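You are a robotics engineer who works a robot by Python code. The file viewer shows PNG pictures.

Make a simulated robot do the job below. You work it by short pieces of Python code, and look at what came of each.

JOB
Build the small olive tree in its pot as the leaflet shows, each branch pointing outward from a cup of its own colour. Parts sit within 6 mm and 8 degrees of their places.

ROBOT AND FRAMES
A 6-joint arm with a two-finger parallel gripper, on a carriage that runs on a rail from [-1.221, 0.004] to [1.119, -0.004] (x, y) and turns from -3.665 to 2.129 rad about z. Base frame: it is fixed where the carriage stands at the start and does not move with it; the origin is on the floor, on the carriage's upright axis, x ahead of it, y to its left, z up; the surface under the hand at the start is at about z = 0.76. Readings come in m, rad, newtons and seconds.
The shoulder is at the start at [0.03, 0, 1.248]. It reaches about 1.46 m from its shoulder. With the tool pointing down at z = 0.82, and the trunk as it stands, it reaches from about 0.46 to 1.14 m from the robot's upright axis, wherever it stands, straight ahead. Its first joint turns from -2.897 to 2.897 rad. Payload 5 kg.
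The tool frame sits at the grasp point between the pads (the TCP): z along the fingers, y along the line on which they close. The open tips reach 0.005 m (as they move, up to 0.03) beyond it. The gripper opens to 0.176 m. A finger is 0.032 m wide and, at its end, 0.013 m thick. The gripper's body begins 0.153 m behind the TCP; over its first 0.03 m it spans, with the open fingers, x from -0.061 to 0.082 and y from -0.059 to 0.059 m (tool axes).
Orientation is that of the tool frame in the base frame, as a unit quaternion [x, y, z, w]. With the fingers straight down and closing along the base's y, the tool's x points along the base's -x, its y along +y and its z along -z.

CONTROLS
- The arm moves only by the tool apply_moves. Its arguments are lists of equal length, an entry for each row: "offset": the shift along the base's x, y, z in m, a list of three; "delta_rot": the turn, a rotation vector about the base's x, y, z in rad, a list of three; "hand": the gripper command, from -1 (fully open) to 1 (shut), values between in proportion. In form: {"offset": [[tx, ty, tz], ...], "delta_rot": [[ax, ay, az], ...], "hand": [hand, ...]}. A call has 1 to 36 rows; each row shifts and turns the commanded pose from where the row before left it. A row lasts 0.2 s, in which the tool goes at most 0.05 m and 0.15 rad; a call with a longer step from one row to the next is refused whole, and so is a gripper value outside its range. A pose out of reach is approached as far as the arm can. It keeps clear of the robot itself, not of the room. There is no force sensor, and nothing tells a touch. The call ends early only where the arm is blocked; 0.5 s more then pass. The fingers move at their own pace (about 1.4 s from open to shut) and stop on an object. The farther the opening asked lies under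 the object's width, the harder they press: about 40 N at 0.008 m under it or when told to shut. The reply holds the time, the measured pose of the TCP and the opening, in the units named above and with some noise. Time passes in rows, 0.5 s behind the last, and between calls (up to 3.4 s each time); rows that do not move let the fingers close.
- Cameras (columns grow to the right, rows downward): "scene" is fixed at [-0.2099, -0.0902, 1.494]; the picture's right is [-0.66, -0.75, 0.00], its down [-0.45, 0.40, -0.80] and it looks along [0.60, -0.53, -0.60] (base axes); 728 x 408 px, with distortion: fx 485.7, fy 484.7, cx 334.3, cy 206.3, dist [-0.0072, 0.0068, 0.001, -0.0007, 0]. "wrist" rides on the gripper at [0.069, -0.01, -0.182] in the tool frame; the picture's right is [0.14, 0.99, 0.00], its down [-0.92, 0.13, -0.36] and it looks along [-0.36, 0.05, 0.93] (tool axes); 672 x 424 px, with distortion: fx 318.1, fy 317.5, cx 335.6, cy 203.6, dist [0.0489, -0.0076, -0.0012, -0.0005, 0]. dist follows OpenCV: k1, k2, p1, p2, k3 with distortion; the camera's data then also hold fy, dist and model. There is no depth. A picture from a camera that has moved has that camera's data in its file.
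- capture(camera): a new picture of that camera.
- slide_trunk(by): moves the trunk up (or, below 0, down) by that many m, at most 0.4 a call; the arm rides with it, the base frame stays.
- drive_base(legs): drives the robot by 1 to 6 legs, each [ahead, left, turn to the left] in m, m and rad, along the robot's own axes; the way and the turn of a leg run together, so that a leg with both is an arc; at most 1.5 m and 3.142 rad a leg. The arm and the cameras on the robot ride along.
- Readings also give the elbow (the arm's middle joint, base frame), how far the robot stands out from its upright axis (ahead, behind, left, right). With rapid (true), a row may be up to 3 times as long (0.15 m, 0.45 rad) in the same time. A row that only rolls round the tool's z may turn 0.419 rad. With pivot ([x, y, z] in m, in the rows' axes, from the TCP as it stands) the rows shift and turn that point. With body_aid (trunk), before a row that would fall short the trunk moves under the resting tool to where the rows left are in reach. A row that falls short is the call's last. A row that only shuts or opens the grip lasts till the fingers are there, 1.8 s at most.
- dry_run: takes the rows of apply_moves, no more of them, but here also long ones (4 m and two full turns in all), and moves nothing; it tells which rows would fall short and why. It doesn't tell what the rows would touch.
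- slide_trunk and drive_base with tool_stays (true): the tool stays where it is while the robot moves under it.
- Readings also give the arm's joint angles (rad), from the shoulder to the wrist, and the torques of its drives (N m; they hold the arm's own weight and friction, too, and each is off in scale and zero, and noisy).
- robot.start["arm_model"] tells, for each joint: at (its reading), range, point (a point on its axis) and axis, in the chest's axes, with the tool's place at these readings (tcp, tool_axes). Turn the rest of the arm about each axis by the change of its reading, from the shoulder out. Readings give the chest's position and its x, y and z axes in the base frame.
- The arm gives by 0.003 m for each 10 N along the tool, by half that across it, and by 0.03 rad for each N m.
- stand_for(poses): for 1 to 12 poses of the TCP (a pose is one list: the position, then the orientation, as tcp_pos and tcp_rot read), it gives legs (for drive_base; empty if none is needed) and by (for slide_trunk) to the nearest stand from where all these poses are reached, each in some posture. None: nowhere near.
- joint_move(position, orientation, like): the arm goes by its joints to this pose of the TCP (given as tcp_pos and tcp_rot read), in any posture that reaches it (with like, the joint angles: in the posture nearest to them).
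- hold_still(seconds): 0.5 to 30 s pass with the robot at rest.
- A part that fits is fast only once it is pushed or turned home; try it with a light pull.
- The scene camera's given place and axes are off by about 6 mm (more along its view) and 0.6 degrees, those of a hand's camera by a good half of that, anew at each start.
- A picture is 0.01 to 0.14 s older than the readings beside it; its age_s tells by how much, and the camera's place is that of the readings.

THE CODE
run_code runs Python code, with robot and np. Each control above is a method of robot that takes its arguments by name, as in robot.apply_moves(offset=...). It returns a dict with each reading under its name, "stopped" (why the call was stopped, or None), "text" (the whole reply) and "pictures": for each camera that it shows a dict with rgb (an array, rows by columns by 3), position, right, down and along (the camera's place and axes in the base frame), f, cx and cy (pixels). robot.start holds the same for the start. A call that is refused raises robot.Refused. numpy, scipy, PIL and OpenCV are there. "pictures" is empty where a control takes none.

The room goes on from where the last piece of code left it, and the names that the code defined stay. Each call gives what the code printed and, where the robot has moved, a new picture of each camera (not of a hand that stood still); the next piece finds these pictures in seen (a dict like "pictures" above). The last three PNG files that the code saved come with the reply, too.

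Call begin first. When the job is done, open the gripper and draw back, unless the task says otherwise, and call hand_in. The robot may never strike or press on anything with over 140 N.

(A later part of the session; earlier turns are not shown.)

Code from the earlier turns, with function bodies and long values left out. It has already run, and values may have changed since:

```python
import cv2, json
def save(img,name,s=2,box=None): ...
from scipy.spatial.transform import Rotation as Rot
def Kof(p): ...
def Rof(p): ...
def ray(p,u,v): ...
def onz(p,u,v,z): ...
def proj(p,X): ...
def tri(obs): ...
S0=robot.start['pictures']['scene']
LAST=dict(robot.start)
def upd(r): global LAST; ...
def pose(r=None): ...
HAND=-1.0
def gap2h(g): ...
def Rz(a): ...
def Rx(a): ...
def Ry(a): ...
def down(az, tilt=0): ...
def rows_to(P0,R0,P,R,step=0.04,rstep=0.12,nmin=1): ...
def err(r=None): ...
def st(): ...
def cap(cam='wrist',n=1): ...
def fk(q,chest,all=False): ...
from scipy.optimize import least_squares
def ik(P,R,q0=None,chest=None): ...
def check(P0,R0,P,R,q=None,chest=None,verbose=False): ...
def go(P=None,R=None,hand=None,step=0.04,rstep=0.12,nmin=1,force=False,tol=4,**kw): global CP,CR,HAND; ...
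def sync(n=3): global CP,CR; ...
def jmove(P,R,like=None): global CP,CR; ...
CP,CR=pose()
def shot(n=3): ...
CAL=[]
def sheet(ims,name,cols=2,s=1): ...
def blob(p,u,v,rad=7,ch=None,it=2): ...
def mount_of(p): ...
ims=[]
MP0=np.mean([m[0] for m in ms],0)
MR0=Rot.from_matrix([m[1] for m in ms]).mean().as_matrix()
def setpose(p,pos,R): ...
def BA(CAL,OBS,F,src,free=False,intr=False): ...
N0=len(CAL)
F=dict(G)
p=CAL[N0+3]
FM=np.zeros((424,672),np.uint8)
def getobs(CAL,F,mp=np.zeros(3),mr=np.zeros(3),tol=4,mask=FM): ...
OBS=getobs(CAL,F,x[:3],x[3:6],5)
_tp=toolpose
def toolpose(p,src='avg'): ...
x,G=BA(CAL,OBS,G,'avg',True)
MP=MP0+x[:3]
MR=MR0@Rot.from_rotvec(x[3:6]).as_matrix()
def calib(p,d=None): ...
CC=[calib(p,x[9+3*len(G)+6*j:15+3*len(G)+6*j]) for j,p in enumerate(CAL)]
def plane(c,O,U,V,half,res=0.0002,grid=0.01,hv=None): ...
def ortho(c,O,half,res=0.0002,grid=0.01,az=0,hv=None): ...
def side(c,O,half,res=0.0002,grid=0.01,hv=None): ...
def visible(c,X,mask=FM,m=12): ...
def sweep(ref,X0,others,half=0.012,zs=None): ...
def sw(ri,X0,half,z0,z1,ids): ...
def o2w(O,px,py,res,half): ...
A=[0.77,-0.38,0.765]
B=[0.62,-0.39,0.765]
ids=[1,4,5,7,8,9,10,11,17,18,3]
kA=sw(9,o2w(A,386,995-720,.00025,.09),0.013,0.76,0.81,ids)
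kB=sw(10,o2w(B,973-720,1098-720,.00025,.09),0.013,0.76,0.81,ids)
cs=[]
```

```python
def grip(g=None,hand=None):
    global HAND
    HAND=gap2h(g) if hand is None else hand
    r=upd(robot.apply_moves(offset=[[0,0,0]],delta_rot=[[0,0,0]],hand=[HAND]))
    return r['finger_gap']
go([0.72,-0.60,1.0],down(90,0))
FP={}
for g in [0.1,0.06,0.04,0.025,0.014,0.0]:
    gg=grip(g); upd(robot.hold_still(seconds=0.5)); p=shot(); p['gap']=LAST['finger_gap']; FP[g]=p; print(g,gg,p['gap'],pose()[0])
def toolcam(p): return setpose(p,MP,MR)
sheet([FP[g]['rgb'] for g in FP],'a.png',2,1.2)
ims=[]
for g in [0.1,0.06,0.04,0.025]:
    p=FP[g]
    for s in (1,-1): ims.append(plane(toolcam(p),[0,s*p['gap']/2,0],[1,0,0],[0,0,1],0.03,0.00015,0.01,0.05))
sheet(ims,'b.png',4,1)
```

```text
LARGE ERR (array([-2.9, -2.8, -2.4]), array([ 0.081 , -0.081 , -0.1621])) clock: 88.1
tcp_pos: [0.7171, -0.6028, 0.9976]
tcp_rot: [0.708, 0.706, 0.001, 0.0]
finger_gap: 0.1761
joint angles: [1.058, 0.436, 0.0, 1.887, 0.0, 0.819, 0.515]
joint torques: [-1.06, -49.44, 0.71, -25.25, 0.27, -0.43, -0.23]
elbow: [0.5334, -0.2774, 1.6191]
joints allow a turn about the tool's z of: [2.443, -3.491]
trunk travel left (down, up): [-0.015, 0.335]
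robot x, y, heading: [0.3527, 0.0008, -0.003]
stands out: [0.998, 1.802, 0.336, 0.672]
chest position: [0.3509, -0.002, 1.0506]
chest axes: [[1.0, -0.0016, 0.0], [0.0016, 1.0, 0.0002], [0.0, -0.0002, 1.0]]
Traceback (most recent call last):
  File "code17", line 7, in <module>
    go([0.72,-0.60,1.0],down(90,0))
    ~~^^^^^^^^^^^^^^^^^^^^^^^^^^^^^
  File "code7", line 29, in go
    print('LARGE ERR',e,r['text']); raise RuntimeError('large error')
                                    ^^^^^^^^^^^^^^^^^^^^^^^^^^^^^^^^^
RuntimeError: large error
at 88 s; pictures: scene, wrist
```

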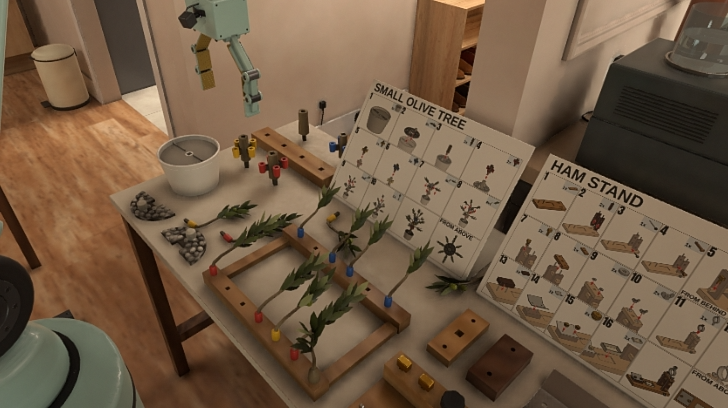

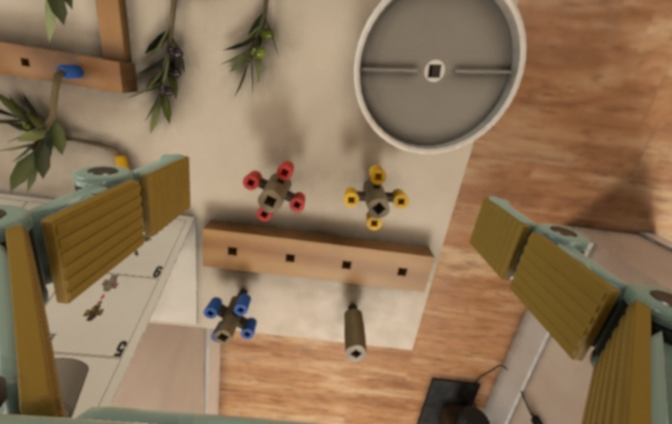

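```python
def grip(g=None,hand=None):
    global HAND
    HAND=gap2h(g) if hand is None else hand
    r=upd(robot.apply_moves(offset=[[0,0,0]],delta_rot=[[0,0,0]],hand=[HAND]))
    return r['finger_gap']
def holes(c,L,tol=4,mask=None):
    out={}
    for k,X in L.items():
        if (X-c['position'])@c['along']<0.05: continue
        u,v=proj(c,X)[0]
        if not(0<u<671 and 0<v<423) or (mask is not None and mask[int(v),int(u)]): continue
        d=np.linalg.norm(X-c['position'])
        b=blob(c,u,v,int(round(np.clip((0.0095 if len(k)==2 and k[0] in 'ryuk' else 0.012)*318/d,6,24))))
        if b and np.hypot(b[0]-u,b[1]-v)<tol: out[k]=b
    return out
def locate(p,L,mask=None,sp=0.0004,sr=0.001,verbose=False):
    c=calib(p);h=holes(c,L,4,mask)
    if not h: return c
    X=np.array([L[k] for k in h]);uv=np.array([h[k][:2] for k in h])
    f=lambda d: np.r_[(proj(calib(p,d),X)-uv).ravel()/0.12,d[:3]/sp,d[3:]/sr]
    s=least_squares(f,np.zeros(6),loss='soft_l1',f_scale=2,x_scale=0.001)
    if verbose: print('locate',len(h),'res',np.abs(s.fun[:-6]*0.12).mean().round(2),(s.x[:3]*1000).round(2),np.degrees(s.x[3:]).round(2))
    return calib(p,s.x)
def rep():
    p=shot(1);c=locate(p,G,FM,0.002,0.003);T=c['T']
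    print('true-cmd',((T[0]-CP)*1000).round(2),np.degrees(Rot.from_matrix(T[1]@CR.T).as_rotvec()).round(2),'tcp-true',((p['tcp'][0]-T[0])*1000).round(2),'pic-true',((_tp(p,'pic')[0]-T[0])*1000).round(2),'fk-true',((fk(LAST['joint angles'],np.array(LAST['chest position']))[0]-T[0])*1000).round(1))
rep();rep();upd(robot.hold_still(seconds=1));rep()
for d in [(1,0,0),(1,0,0),(-1,0,0),(-1,0,0),(0,.5,0),(0,.5,0),(0,-1,0),(0,0,-1),(0,0,-5),(0,0,-20),(0,0,26),(0,0,0),(20,0,0),(-20,0,0),(0,20,0),(0,-20,0)]:
    go(CP+np.array(d)/1000,tol=8); print(d,end=' '); rep()
```

```text
true-cmd [-2.02 -2.46 -2.04] [ 0.09 -0.02 -0.2 ] tcp-true [-0.88 -0.34 -0.36] pic-true [ 0.31 -0.03 -0.57] fk-true [ 1.1 -0.1  0.9]
true-cmd [-1.99 -2.46 -2.05] [ 0.09 -0.01 -0.2 ] tcp-true [-0.91 -0.34 -0.35] pic-true [ 0.28 -0.03 -0.56] fk-true [ 1.1 -0.1  0.9]
true-cmd [-2.13 -2.08 -1.77] [ 0.25  0.06 -0.19] tcp-true [-0.77 -0.42 -0.33] pic-true [ 0.33 -0.6   0.3 ] fk-true [1.4 0.4 0.1]
(1, 0, 0) true-cmd [-2.37 -2.72 -0.7 ] [ 0.25  0.07 -0.19] tcp-true [-0.13  1.52  0.9 ] pic-true [ 1.36  0.58 -0.96] fk-true [ 0.9 -0.4  0.5]
(1, 0, 0) true-cmd [-1.89 -2.63 -1.08] [ 0.24  0.11 -0.19] tcp-true [0.79 1.83 1.98] pic-true [-0.07 -0.75  0.33] fk-true [ 0.9 -0.4 -0.1]
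(-1, 0, 0) true-cmd [-1.63 -1.92 -1.99] [ 0.24  0.07 -0.18] tcp-true [ 1.03 -0.38  0.79] pic-true [-0.02  0.74  0.02] fk-true [ 1.6 -0.2  1.1]
(-1, 0, 0) true-cmd [-2.45 -2.43 -1.72] [ 0.26  0.04 -0.2 ] tcp-true [ 0.15  0.13 -0.08] pic-true [ 0.29 -0.24 -0.25] fk-true [0.9 0.5 0.1]
(0, 0.5, 0) true-cmd [-1.77 -2.2  -1.76] [ 0.25  0.05 -0.19] tcp-true [-0.33  0.9   1.96] pic-true [-0.28  0.5   0.46] fk-true [ 0.6 -0.1  0.1]
(0, 0.5, 0) true-cmd [-1.75 -2.65 -1.71] [ 0.23  0.07 -0.18] tcp-true [-0.45  0.85  2.01] pic-true [-0.3   0.47  0.41] fk-true [ 0.5 -0.2  0. ]
(0, -1, 0) true-cmd [-2.54 -2.43 -1.7 ] [ 0.25  0.06 -0.19] tcp-true [ 0.64  0.13 -0.3 ] pic-true [-0.88 -0.6  -0.01] fk-true [1.1 0.4 0. ]
(0, 0, -1) true-cmd [-2.4  -2.61 -1.99] [ 0.25  0.07 -0.19] tcp-true [1.3  0.41 1.39] pic-true [-0.02  0.97  0.02] fk-true [ 1.9  0.4 -0.1]
(0, 0, -5) true-cmd [-2.46 -2.66 -2.11] [ 0.26  0.06 -0.18] tcp-true [-0.84  1.36  0.91] pic-true [ 0.12  0.53 -0.61] fk-true [ 1.3  0.3 -0.3]
(0, 0, -20) true-cmd [-2.67 -2.1  -2.03] [ 0.29  0.09 -0.19] tcp-true [0.37 0.2  1.33] pic-true [-0.08 -1.34  1.48] fk-true [ 1.5 -0.4  0.7]
(0, 0, 26) true-cmd [-2.94 -2.5  -1.41] [ 0.15  0.   -0.19] tcp-true [0.14 1.4  0.41] pic-true [ 0.53 -0.09  0.76] fk-true [1.4 1.  0.4]
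(0, 0, 0) true-cmd [-2.78 -2.38 -1.58] [ 0.24  0.05 -0.18] tcp-true [0.18 1.38 0.48] pic-true [ 0.51 -0.2   0.76] fk-true [ 1.   0.2 -0.1]
(20, 0, 0) true-cmd [-1.49 -2.25 -1.52] [ 0.21  0.36 -0.19] tcp-true [-0.11  0.55  0.22] pic-true [ 0.45 -0.39  0.73] fk-true [ 1.4  0.3 -0.1]
(-20, 0, 0) true-cmd [-1.67 -2.37 -2.16] [ 0.23 -0.31 -0.2 ] tcp-true [-0.23  1.37  0.56] pic-true [-0.5  -0.16 -0.61] fk-true [ 1.6  1.  -0.3]
(0, 20, 0) true-cmd [-2.72 -2.42 -2.05] [-0.07  0.03 -0.2 ] tcp-true [ 1.42 -0.28  0.15] pic-true [ 0.96 -0.66  0.01] fk-true [0.8 0.1 0.4]
(0, -20, 0) true-cmd [-1.68 -2.37 -1.49] [ 0.56  0.07 -0.2 ] tcp-true [ 0.98 -0.03 -0.11] pic-true [ 1.25  0.69 -0.11] fk-true [1.4 0.3 0.3]
at 98 s; pictures: scene, wrist
```

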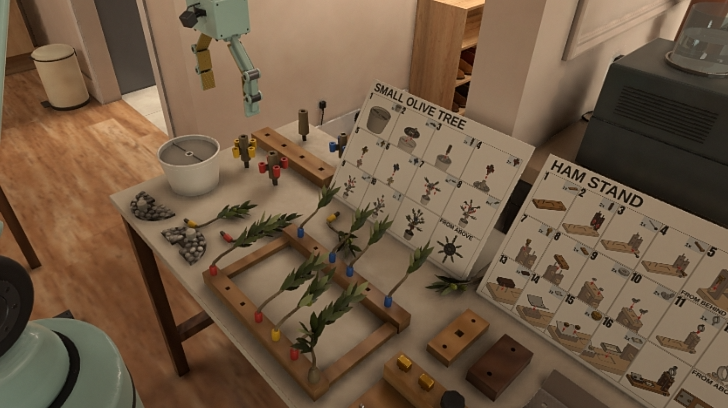

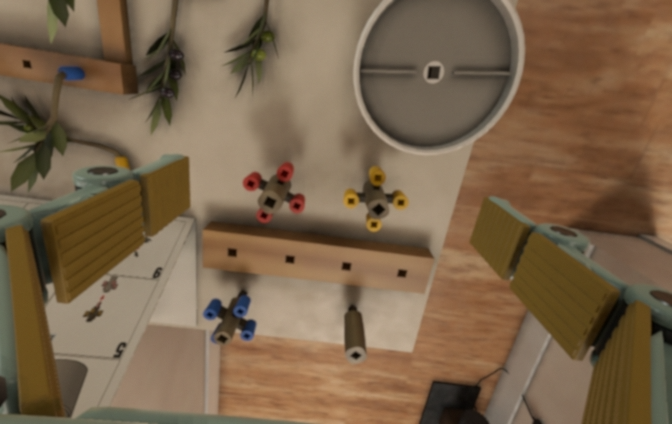

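```python
CP=CP+np.array([-2.2,-2.4,-1.8])/1000; CR=Rot.from_rotvec(np.radians([0.15,0.04,-0.2])).as_matrix()@CR
go([0.66,-0.53,1.0],down(90,15))
FP={}
for g in [0.1,0.06,0.04,0.025,0.014,0.0]:
    gg=grip(g); upd(robot.hold_still(seconds=0.5)); p=shot(); p['gap']=LAST['finger_gap']; FP[g]=p; print(g,gg,p['gap'],pose()[0])
def toolcam(p): return setpose(p,MP,MR)
sheet([FP[g]['rgb'] for g in FP],'a.png',2,1.2)
ims=[]
for g in [0.1,0.06,0.04,0.025]:
    p=FP[g]
    for s in (1,-1): ims.append(plane(toolcam(p),[0,s*p['gap']/2,0],[1,0,0],[0,0,1],0.03,0.00015,0.01,0.05))
sheet(ims,'b.png',4,1)
```

```text
0.1 0.0999 0.0999 [ 0.6613 -0.5301  1.0018]
0.06 0.0601 0.0601 [ 0.6613 -0.5301  1.0018]
0.04 0.0402 0.0402 [ 0.6613 -0.5301  1.0018]
0.025 0.0253 0.0253 [ 0.6613 -0.5301  1.0018]
0.014 0.014 0.014 [ 0.6613 -0.5301  1.0018]
0.0 0.0 0.0 [ 0.6613 -0.5301  1.0018]
at 107 s; pictures: scene, wrist, a.png, b.png
```

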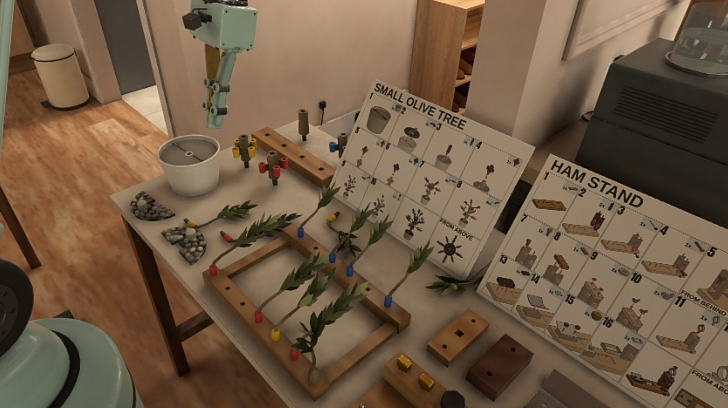

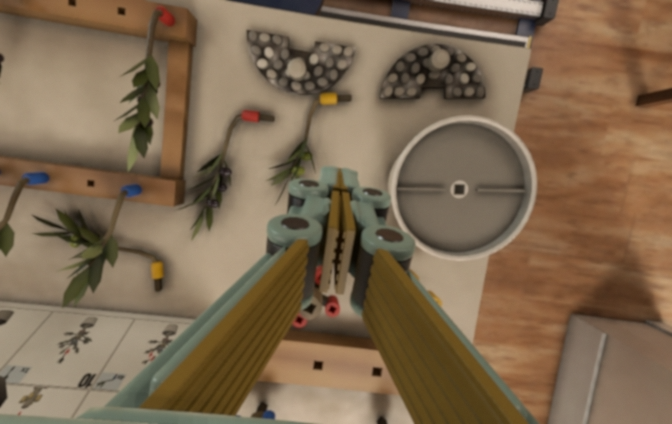

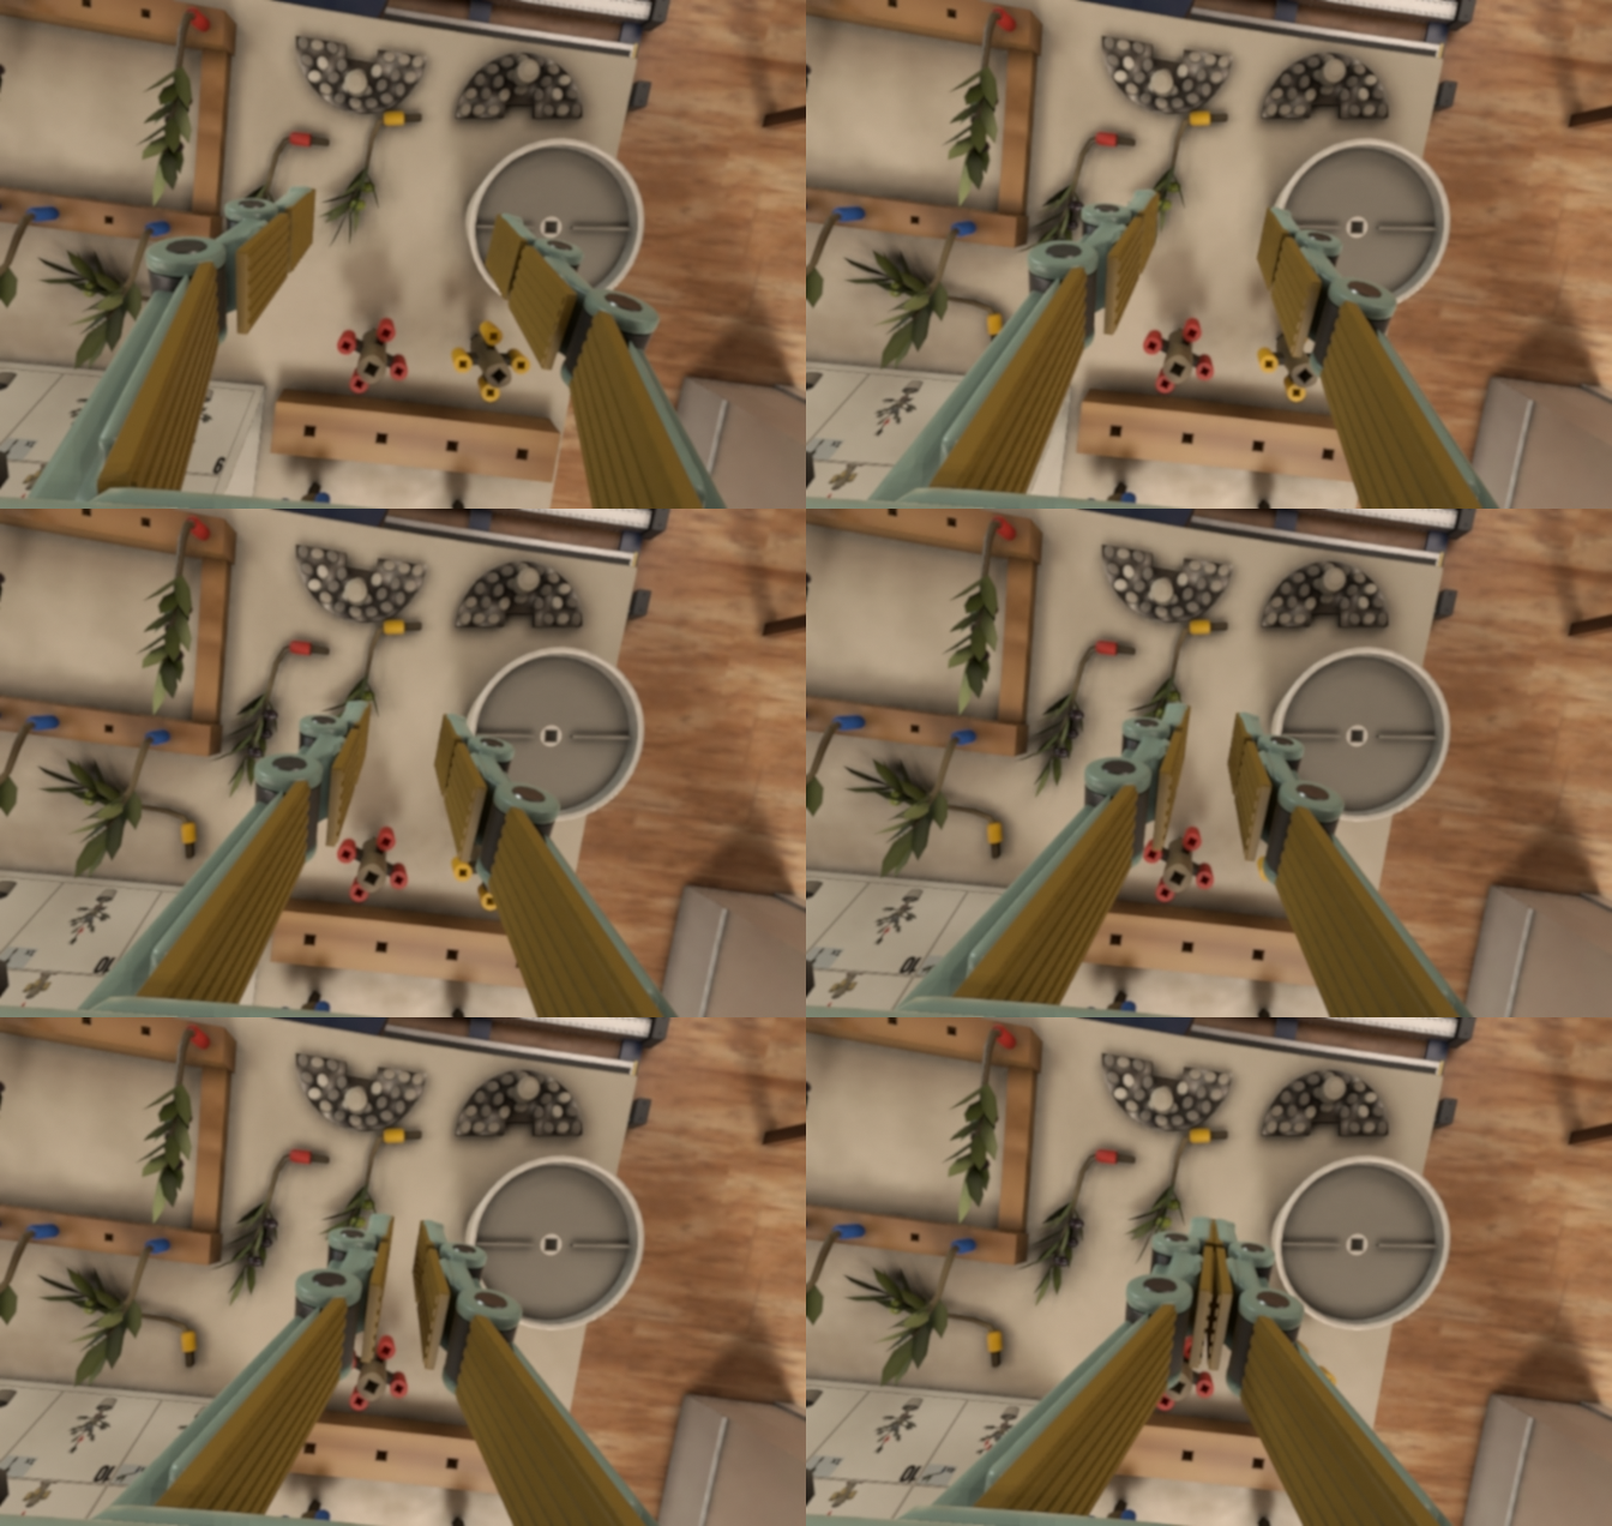

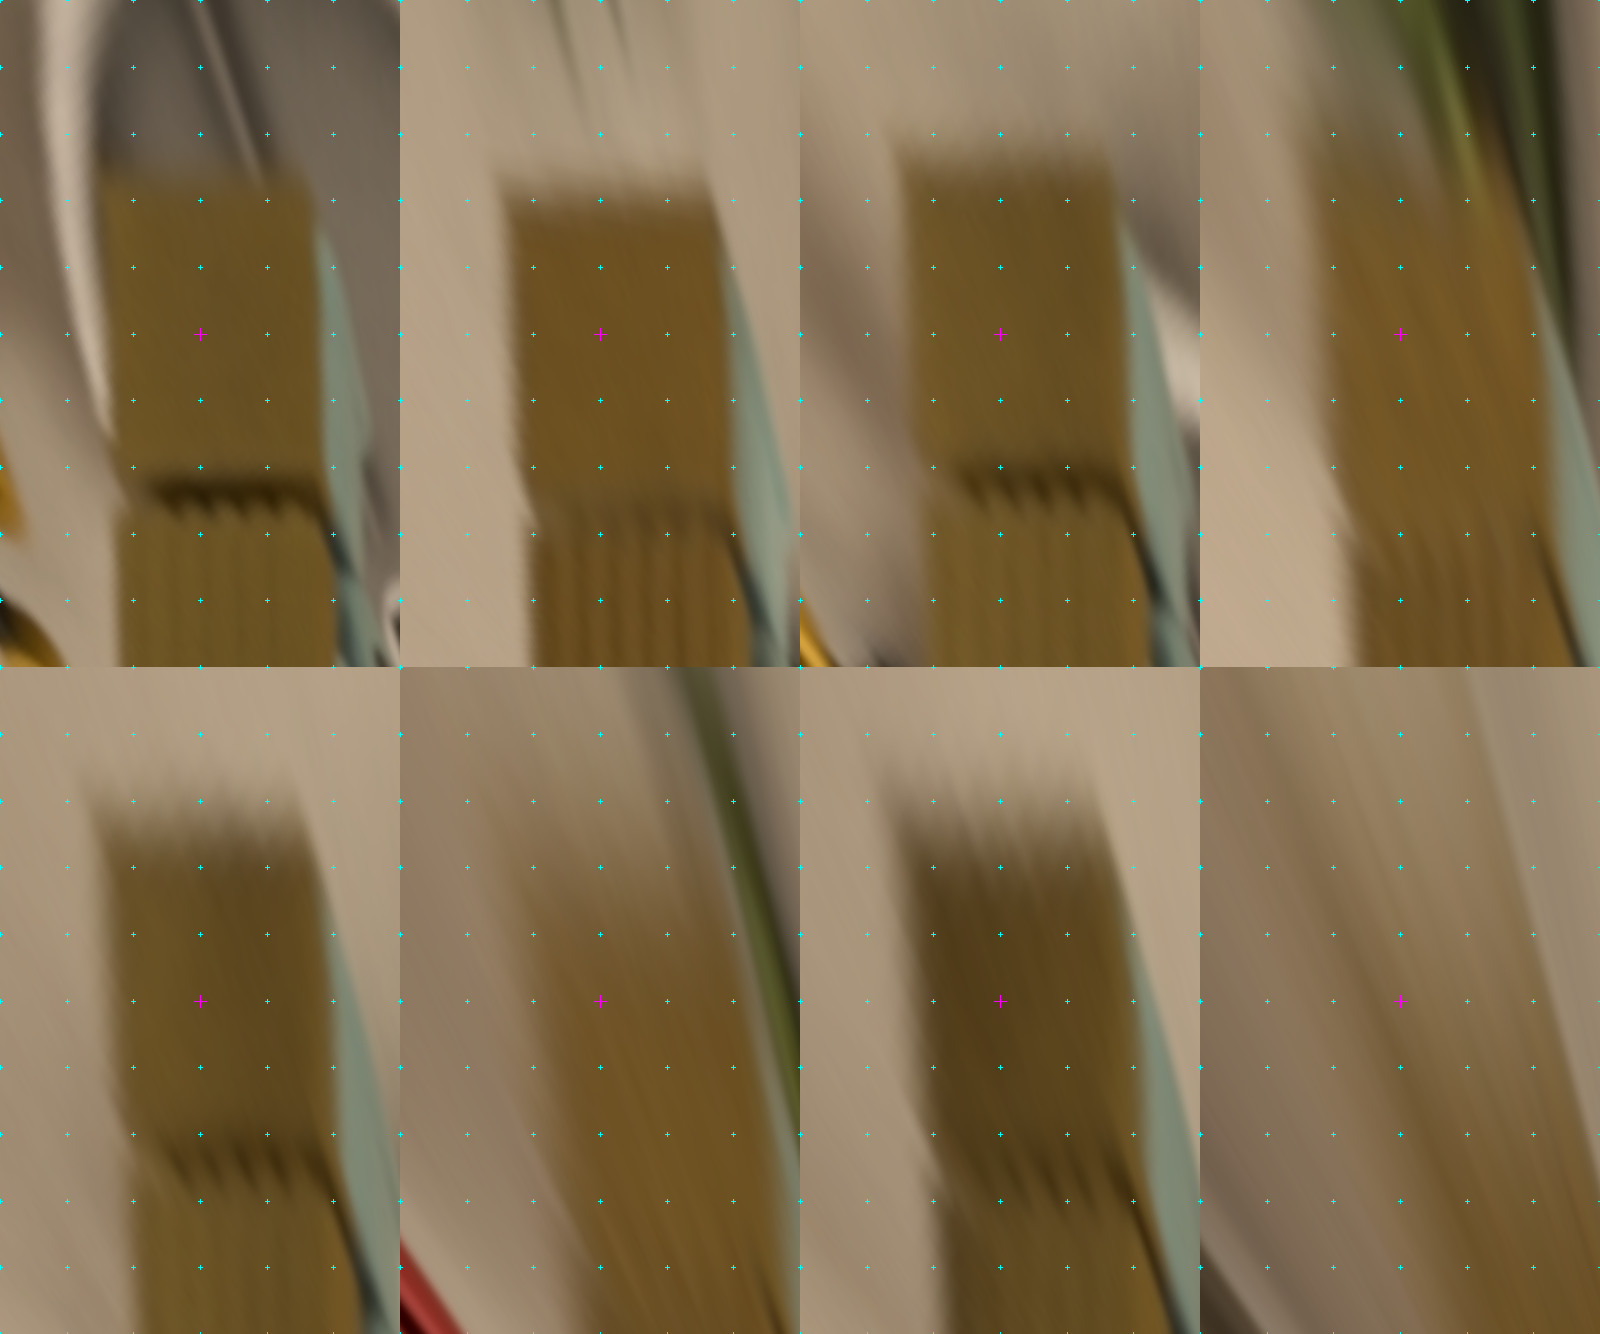

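```python
ims=[]
for g in [0.1,0.06,0.04,0.025,0.014,0.0]:
    p=FP[g]
    ims.append(plane(toolcam(p),[0.016,0,-0.02],[0,1,0],[0,0,1],0.075,0.00025,0.01,0.07))
sheet(ims,'b.png',3,1)
# scene camera fit
SA=cap('scene',6)
save(SA['rgb'],'a.png',8,(150,0,360,200))
```

```text
at 107 s; pictures: b.png, a.png
```

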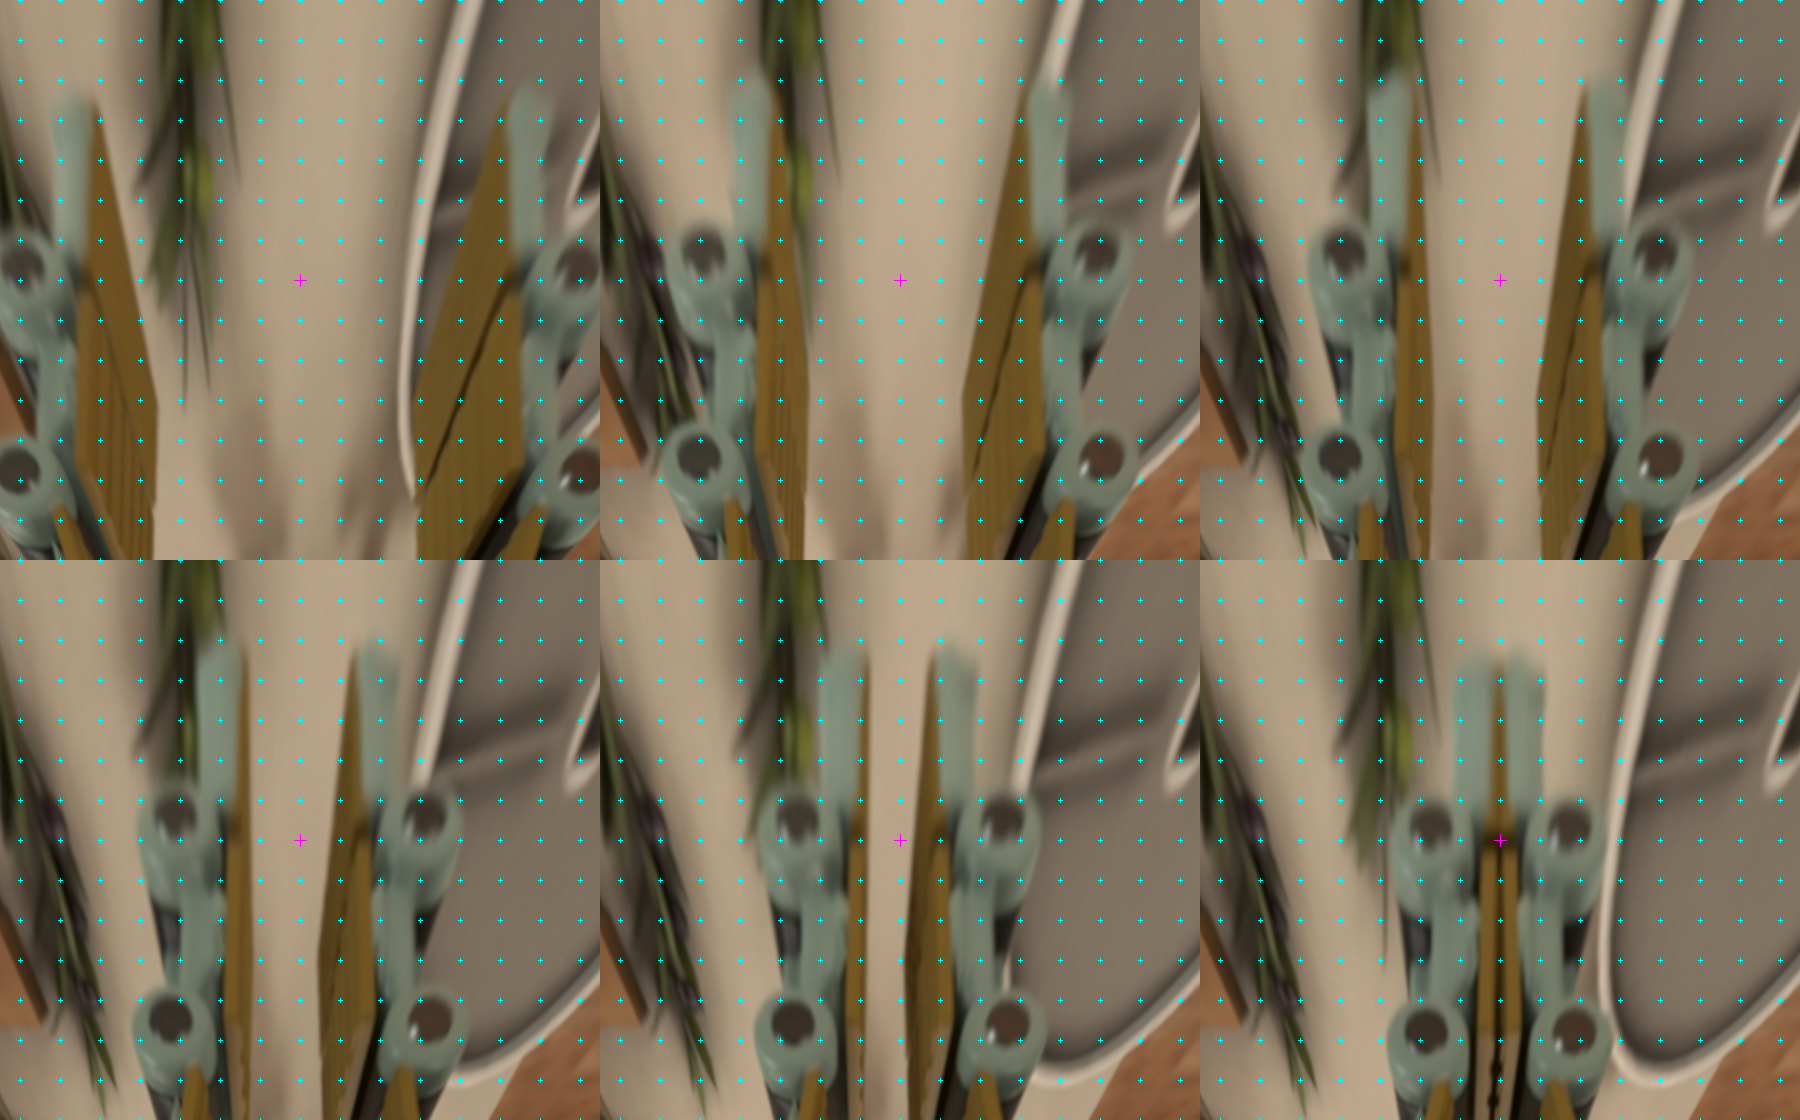

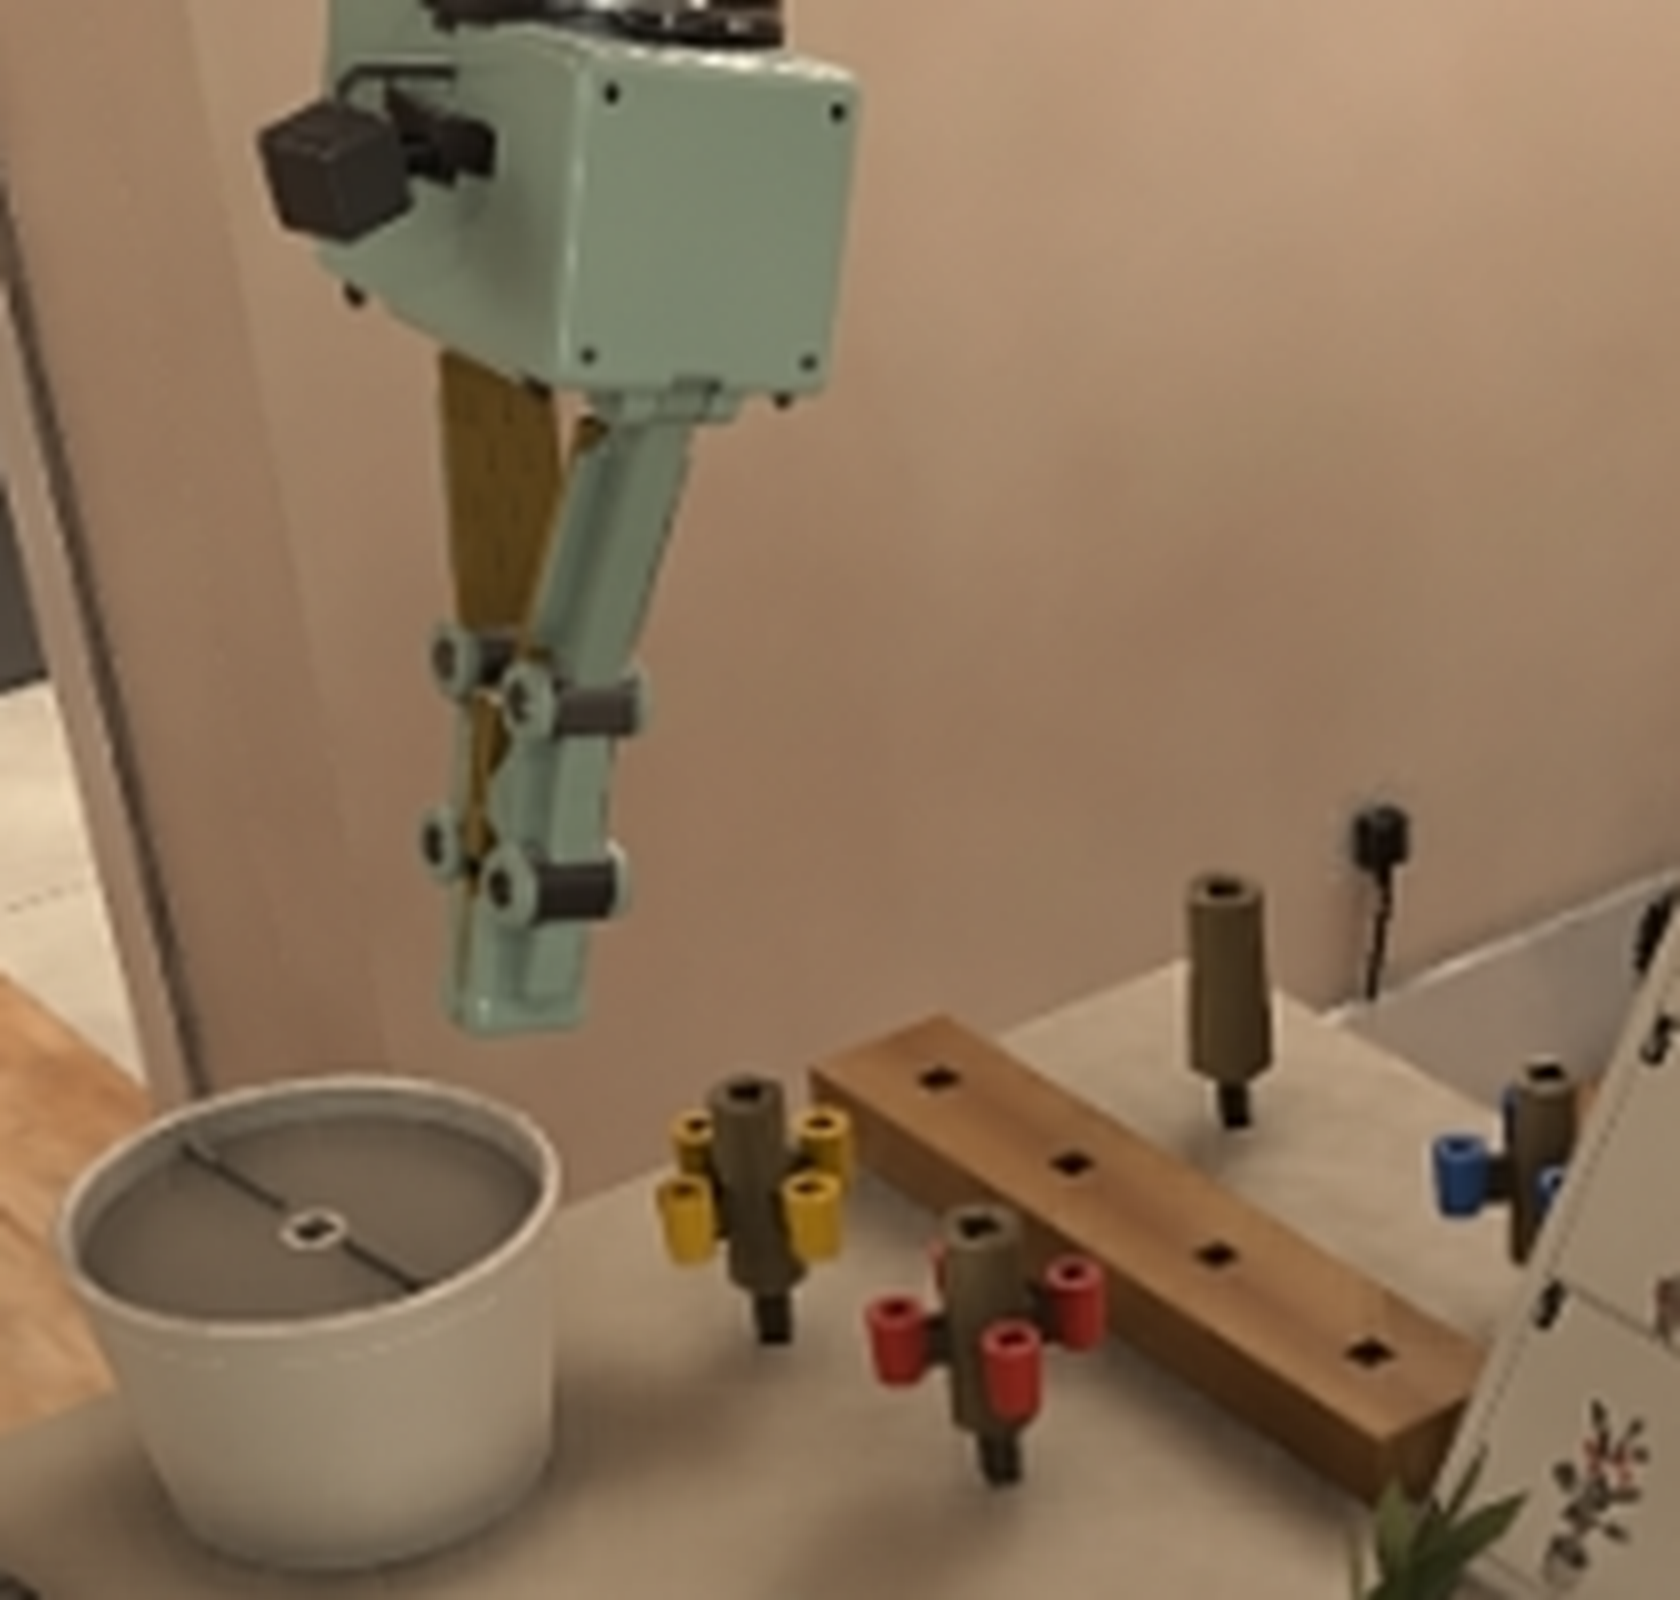

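```python
def tipz(g): return float(np.interp(g,[0,.014,.025,.04,.06,.1,.176],[.0265,.028,.029,.030,.030,.026,.005]))
# scene camera calibration
pts={'pot':(313,1228),'yel':(745,1092),'red':(980,1225),'plain':(1222,888),'blue':(1547,1073),'b3':(938,1078),'b2':(1072,1163),'b1':(1215,1254),'b0':(1370,1352)}
SO=[];SX=[]
for k,(a,b) in pts.items():
    u,v=150+(a+.5)/8-.5,(b+.5)/8-.5; bb=blob(SA,u,v,5)
    if bb: u,v=bb[:2]
    SO.append((u,v));SX.append(G[k])
SO=np.array(SO);SX=np.array(SX)
print(proj(SA,SX)-SO)
def sc_(d,p=SA): return setpose(p,np.array(S0['position'])+d[:3],Rot.from_rotvec(d[3:]).as_matrix()@Rof(S0))
s=least_squares(lambda d:np.r_[(proj(sc_(d),SX)-SO).ravel()/0.15,d[:3]/0.006,d[3:]/0.01],np.zeros(6),x_scale=0.001)
SD=s.x;print(SD,(proj(sc_(SD),SX)-SO).round(2))
def scene(n=4): return sc_(SD,cap('scene',n))
grip(0.06)
go([0.72,-0.45,1.0],down(180))
go([0.7736,-0.3611,0.96],down(277))
go([0.7736,-0.3611,0.86],down(277)); upd(robot.hold_still(seconds=0.5)); st()
p=shot();cA=locate(p,G,None,verbose=True);print(cA['T'][0]-CP)
sheet([ortho(cA,[0.778,-0.38,0.766],0.09,0.0002),ortho(cA,kA,0.09,0.0002)],'a.png',2,1)
```

```text
[[4.8437 8.0048]
 [4.4946 8.1967]
 [4.7495 8.388 ]
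 [4.7736 8.2999]
 [4.3589 8.5458]
 [4.5602 8.0912]
 [4.5149 8.1947]
 [4.306  8.229 ]
 [4.3604 8.4255]]
[-0.0044  0.001  -0.004   0.0082  0.0101 -0.0082] [[ 0.01 -0.01]
 [-0.21  0.01]
 [ 0.2   0.03]
 [ 0.17 -0.03]
 [-0.12  0.  ]
 [ 0.    0.01]
 [ 0.04  0.03]
 [-0.09 -0.05]
 [ 0.01  0.02]]
tcp [ 0.7746 -0.3609  0.8596] err mm [ 1.   0.2 -0.4] deg [ 0.01 -0.16 -0.11] gap 0.0596 q [0.742, 0.452, 0.0, 2.325, 0.01, 0.363, -2.445] t 115.9
[ 0.0007 -0.0006 -0.0011]
at 116 s; pictures: scene, wrist, a.png
```

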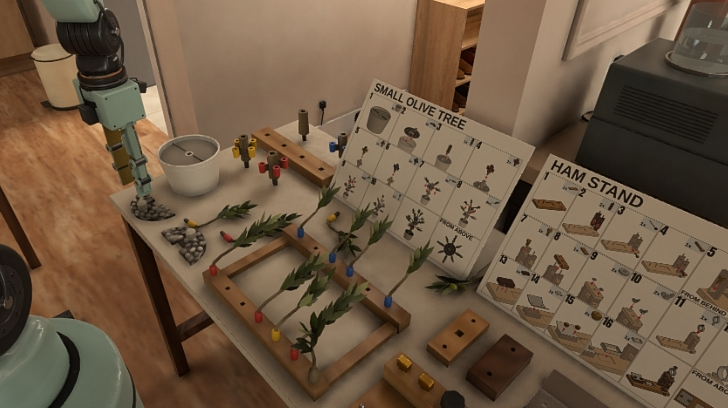

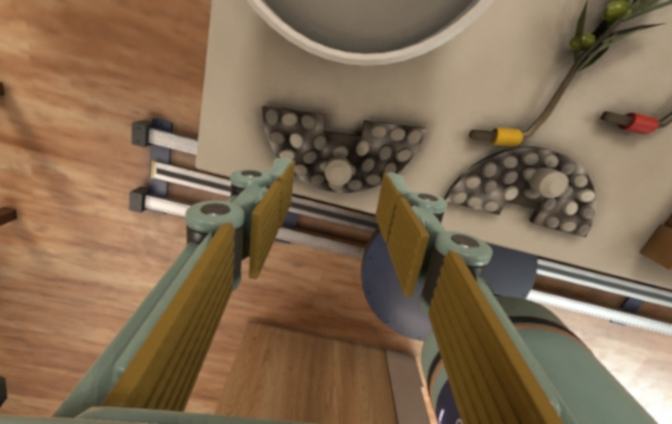

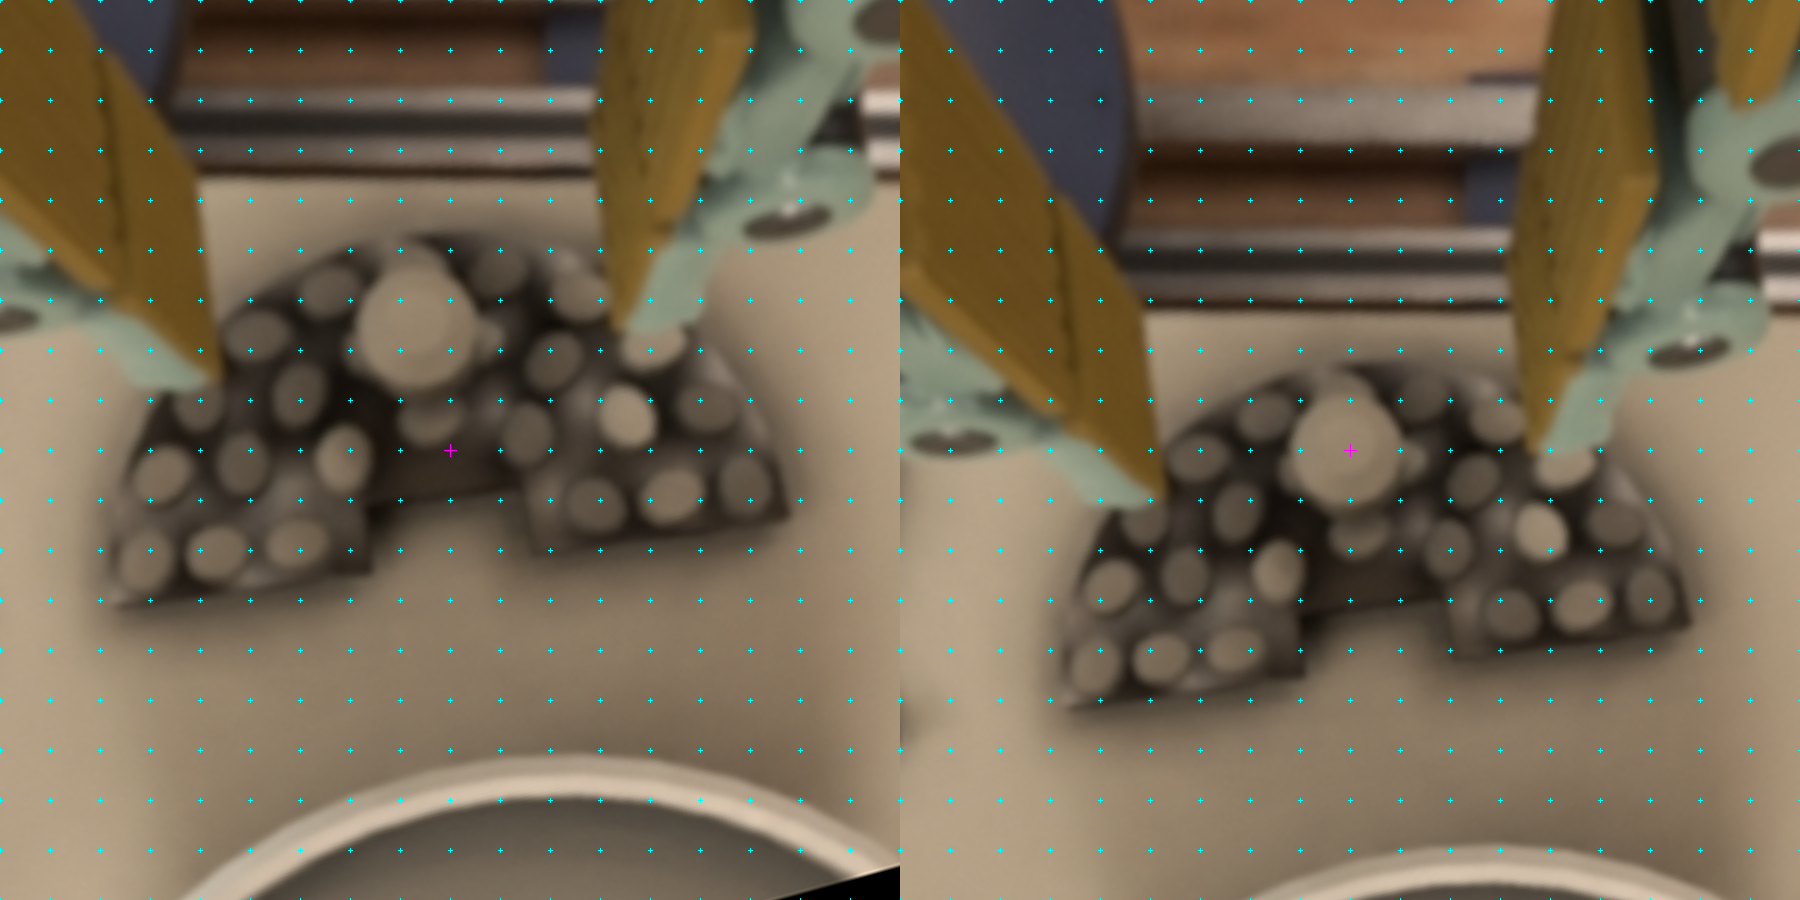

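```python
grip(0.04)
go([0.7733,-0.3611,0.82],down(277.5),step=0.02)
go([0.7733,-0.3611,0.8045],step=0.008); st()
p0=shot()
print(grip(0.012)); upd(robot.hold_still(seconds=0.5)); st(); print(LAST['joint torques'])
p1=shot()
sheet([p0['rgb'][40:300,180:520],p1['rgb'][40:300,180:520]],'a.png',2,2.5)
```

```text
tcp [ 0.7745 -0.3611  0.8046] err mm [1.2 0.  0.1] deg [ 0.    0.   -0.04] gap 0.0397 q [0.744, 0.545, 0.0, 2.351, 0.016, 0.244, -2.461] t 118.3
0.0221
tcp [ 0.7746 -0.3611  0.8045] err mm [1.3 0.  0. ] deg [ 0.01 -0.16 -0.04] gap 0.0221 q [0.744, 0.545, 0.0, 2.353, 0.017, 0.243, -2.464] t 119.5
[-1.84, -45.68, 0.27, -10.52, 0.28, -0.57, -0.07]
at 120 s; pictures: scene, wrist, a.png
```

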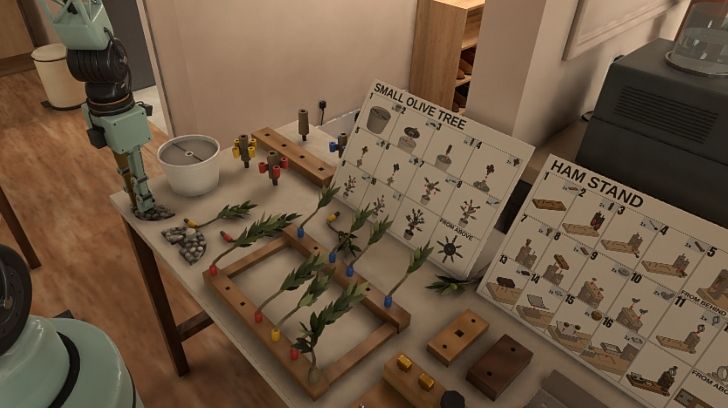

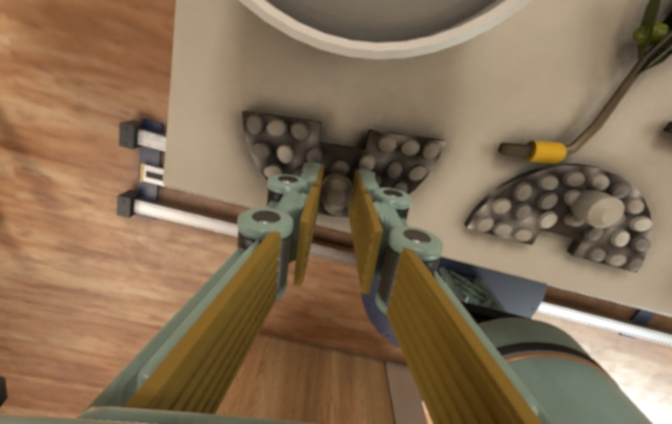

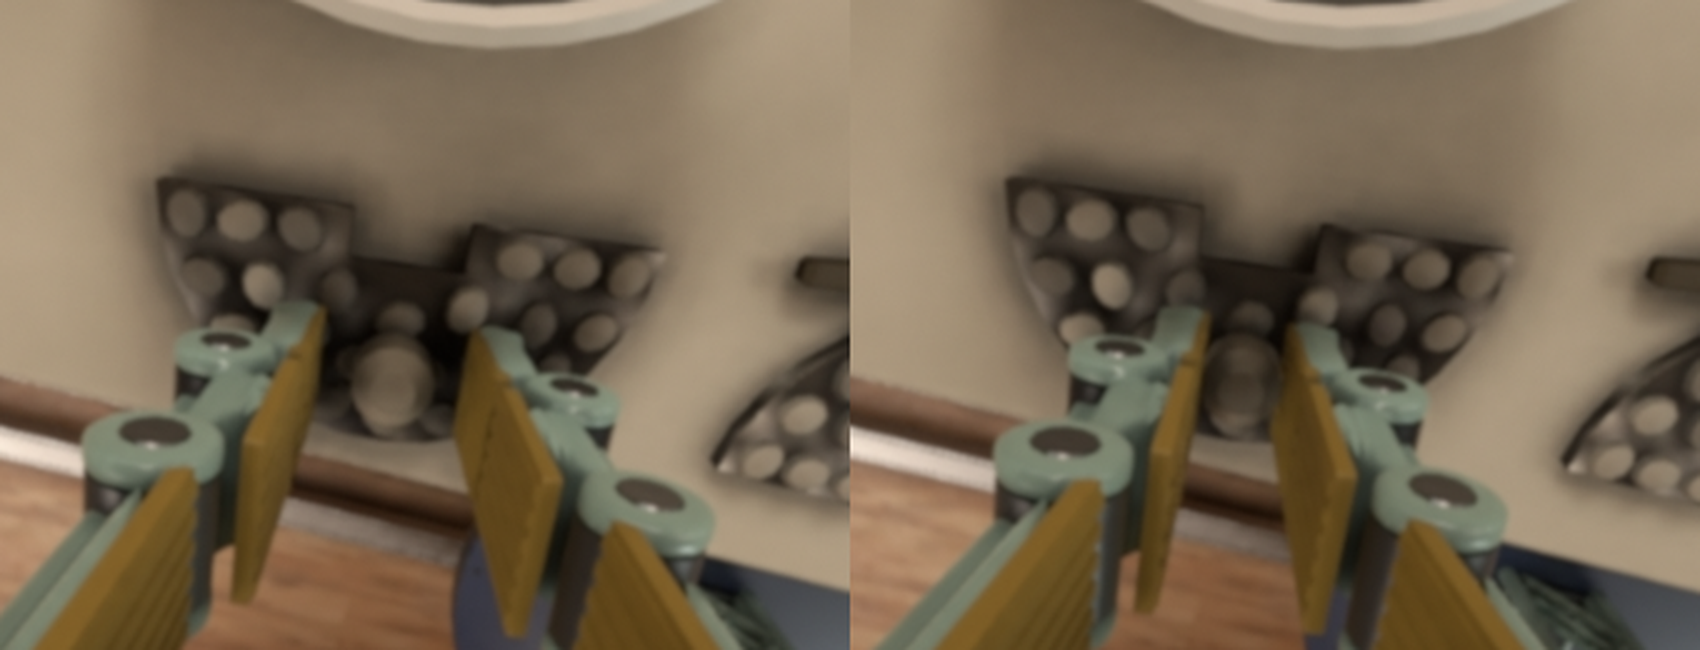

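```python
go(CP+[0,0,0.02],step=0.005); go([0.7733,-0.3611,0.93],step=0.03)
POT=G['pot'].copy(); PA=6.2
def tn(a): return Rz(a)[:,0],Rz(a)[:,1]
t,n=tn(PA)
tgt=POT+n*(0.0033+0.0417)+t*0.001
go([tgt[0],tgt[1],0.93],down(270+PA),step=0.03)
go([tgt[0],tgt[1],0.915],step=0.01); upd(robot.hold_still(seconds=0.5)); st()
p=shot();c=locate(p,G,None,verbose=True);print(c['T'][0]-CP)
zp=c['T'][0][2]-0.0385
sheet([ortho(c,[POT[0],POT[1],zp],0.08,0.0002,az=PA),ortho(c,[POT[0],POT[1],0.8565],0.08,0.0002,az=PA)],'a.png',2,1)
```

```text
tcp [ 0.7959 -0.4685  0.9144] err mm [ 0.8  0.7 -0.6] deg [ 0.01 -0.16  0.04] gap 0.0117 q [0.845, 0.457, 0.0, 2.096, 0.002, 0.586, -2.529] t 124.8
locate 1 res 0.01 [-0.19 -0.17 -0.01] [-0.  0. -0.]
[ 0.0003 -0.0003 -0.0007]
at 125 s; pictures: scene, wrist, a.png
```

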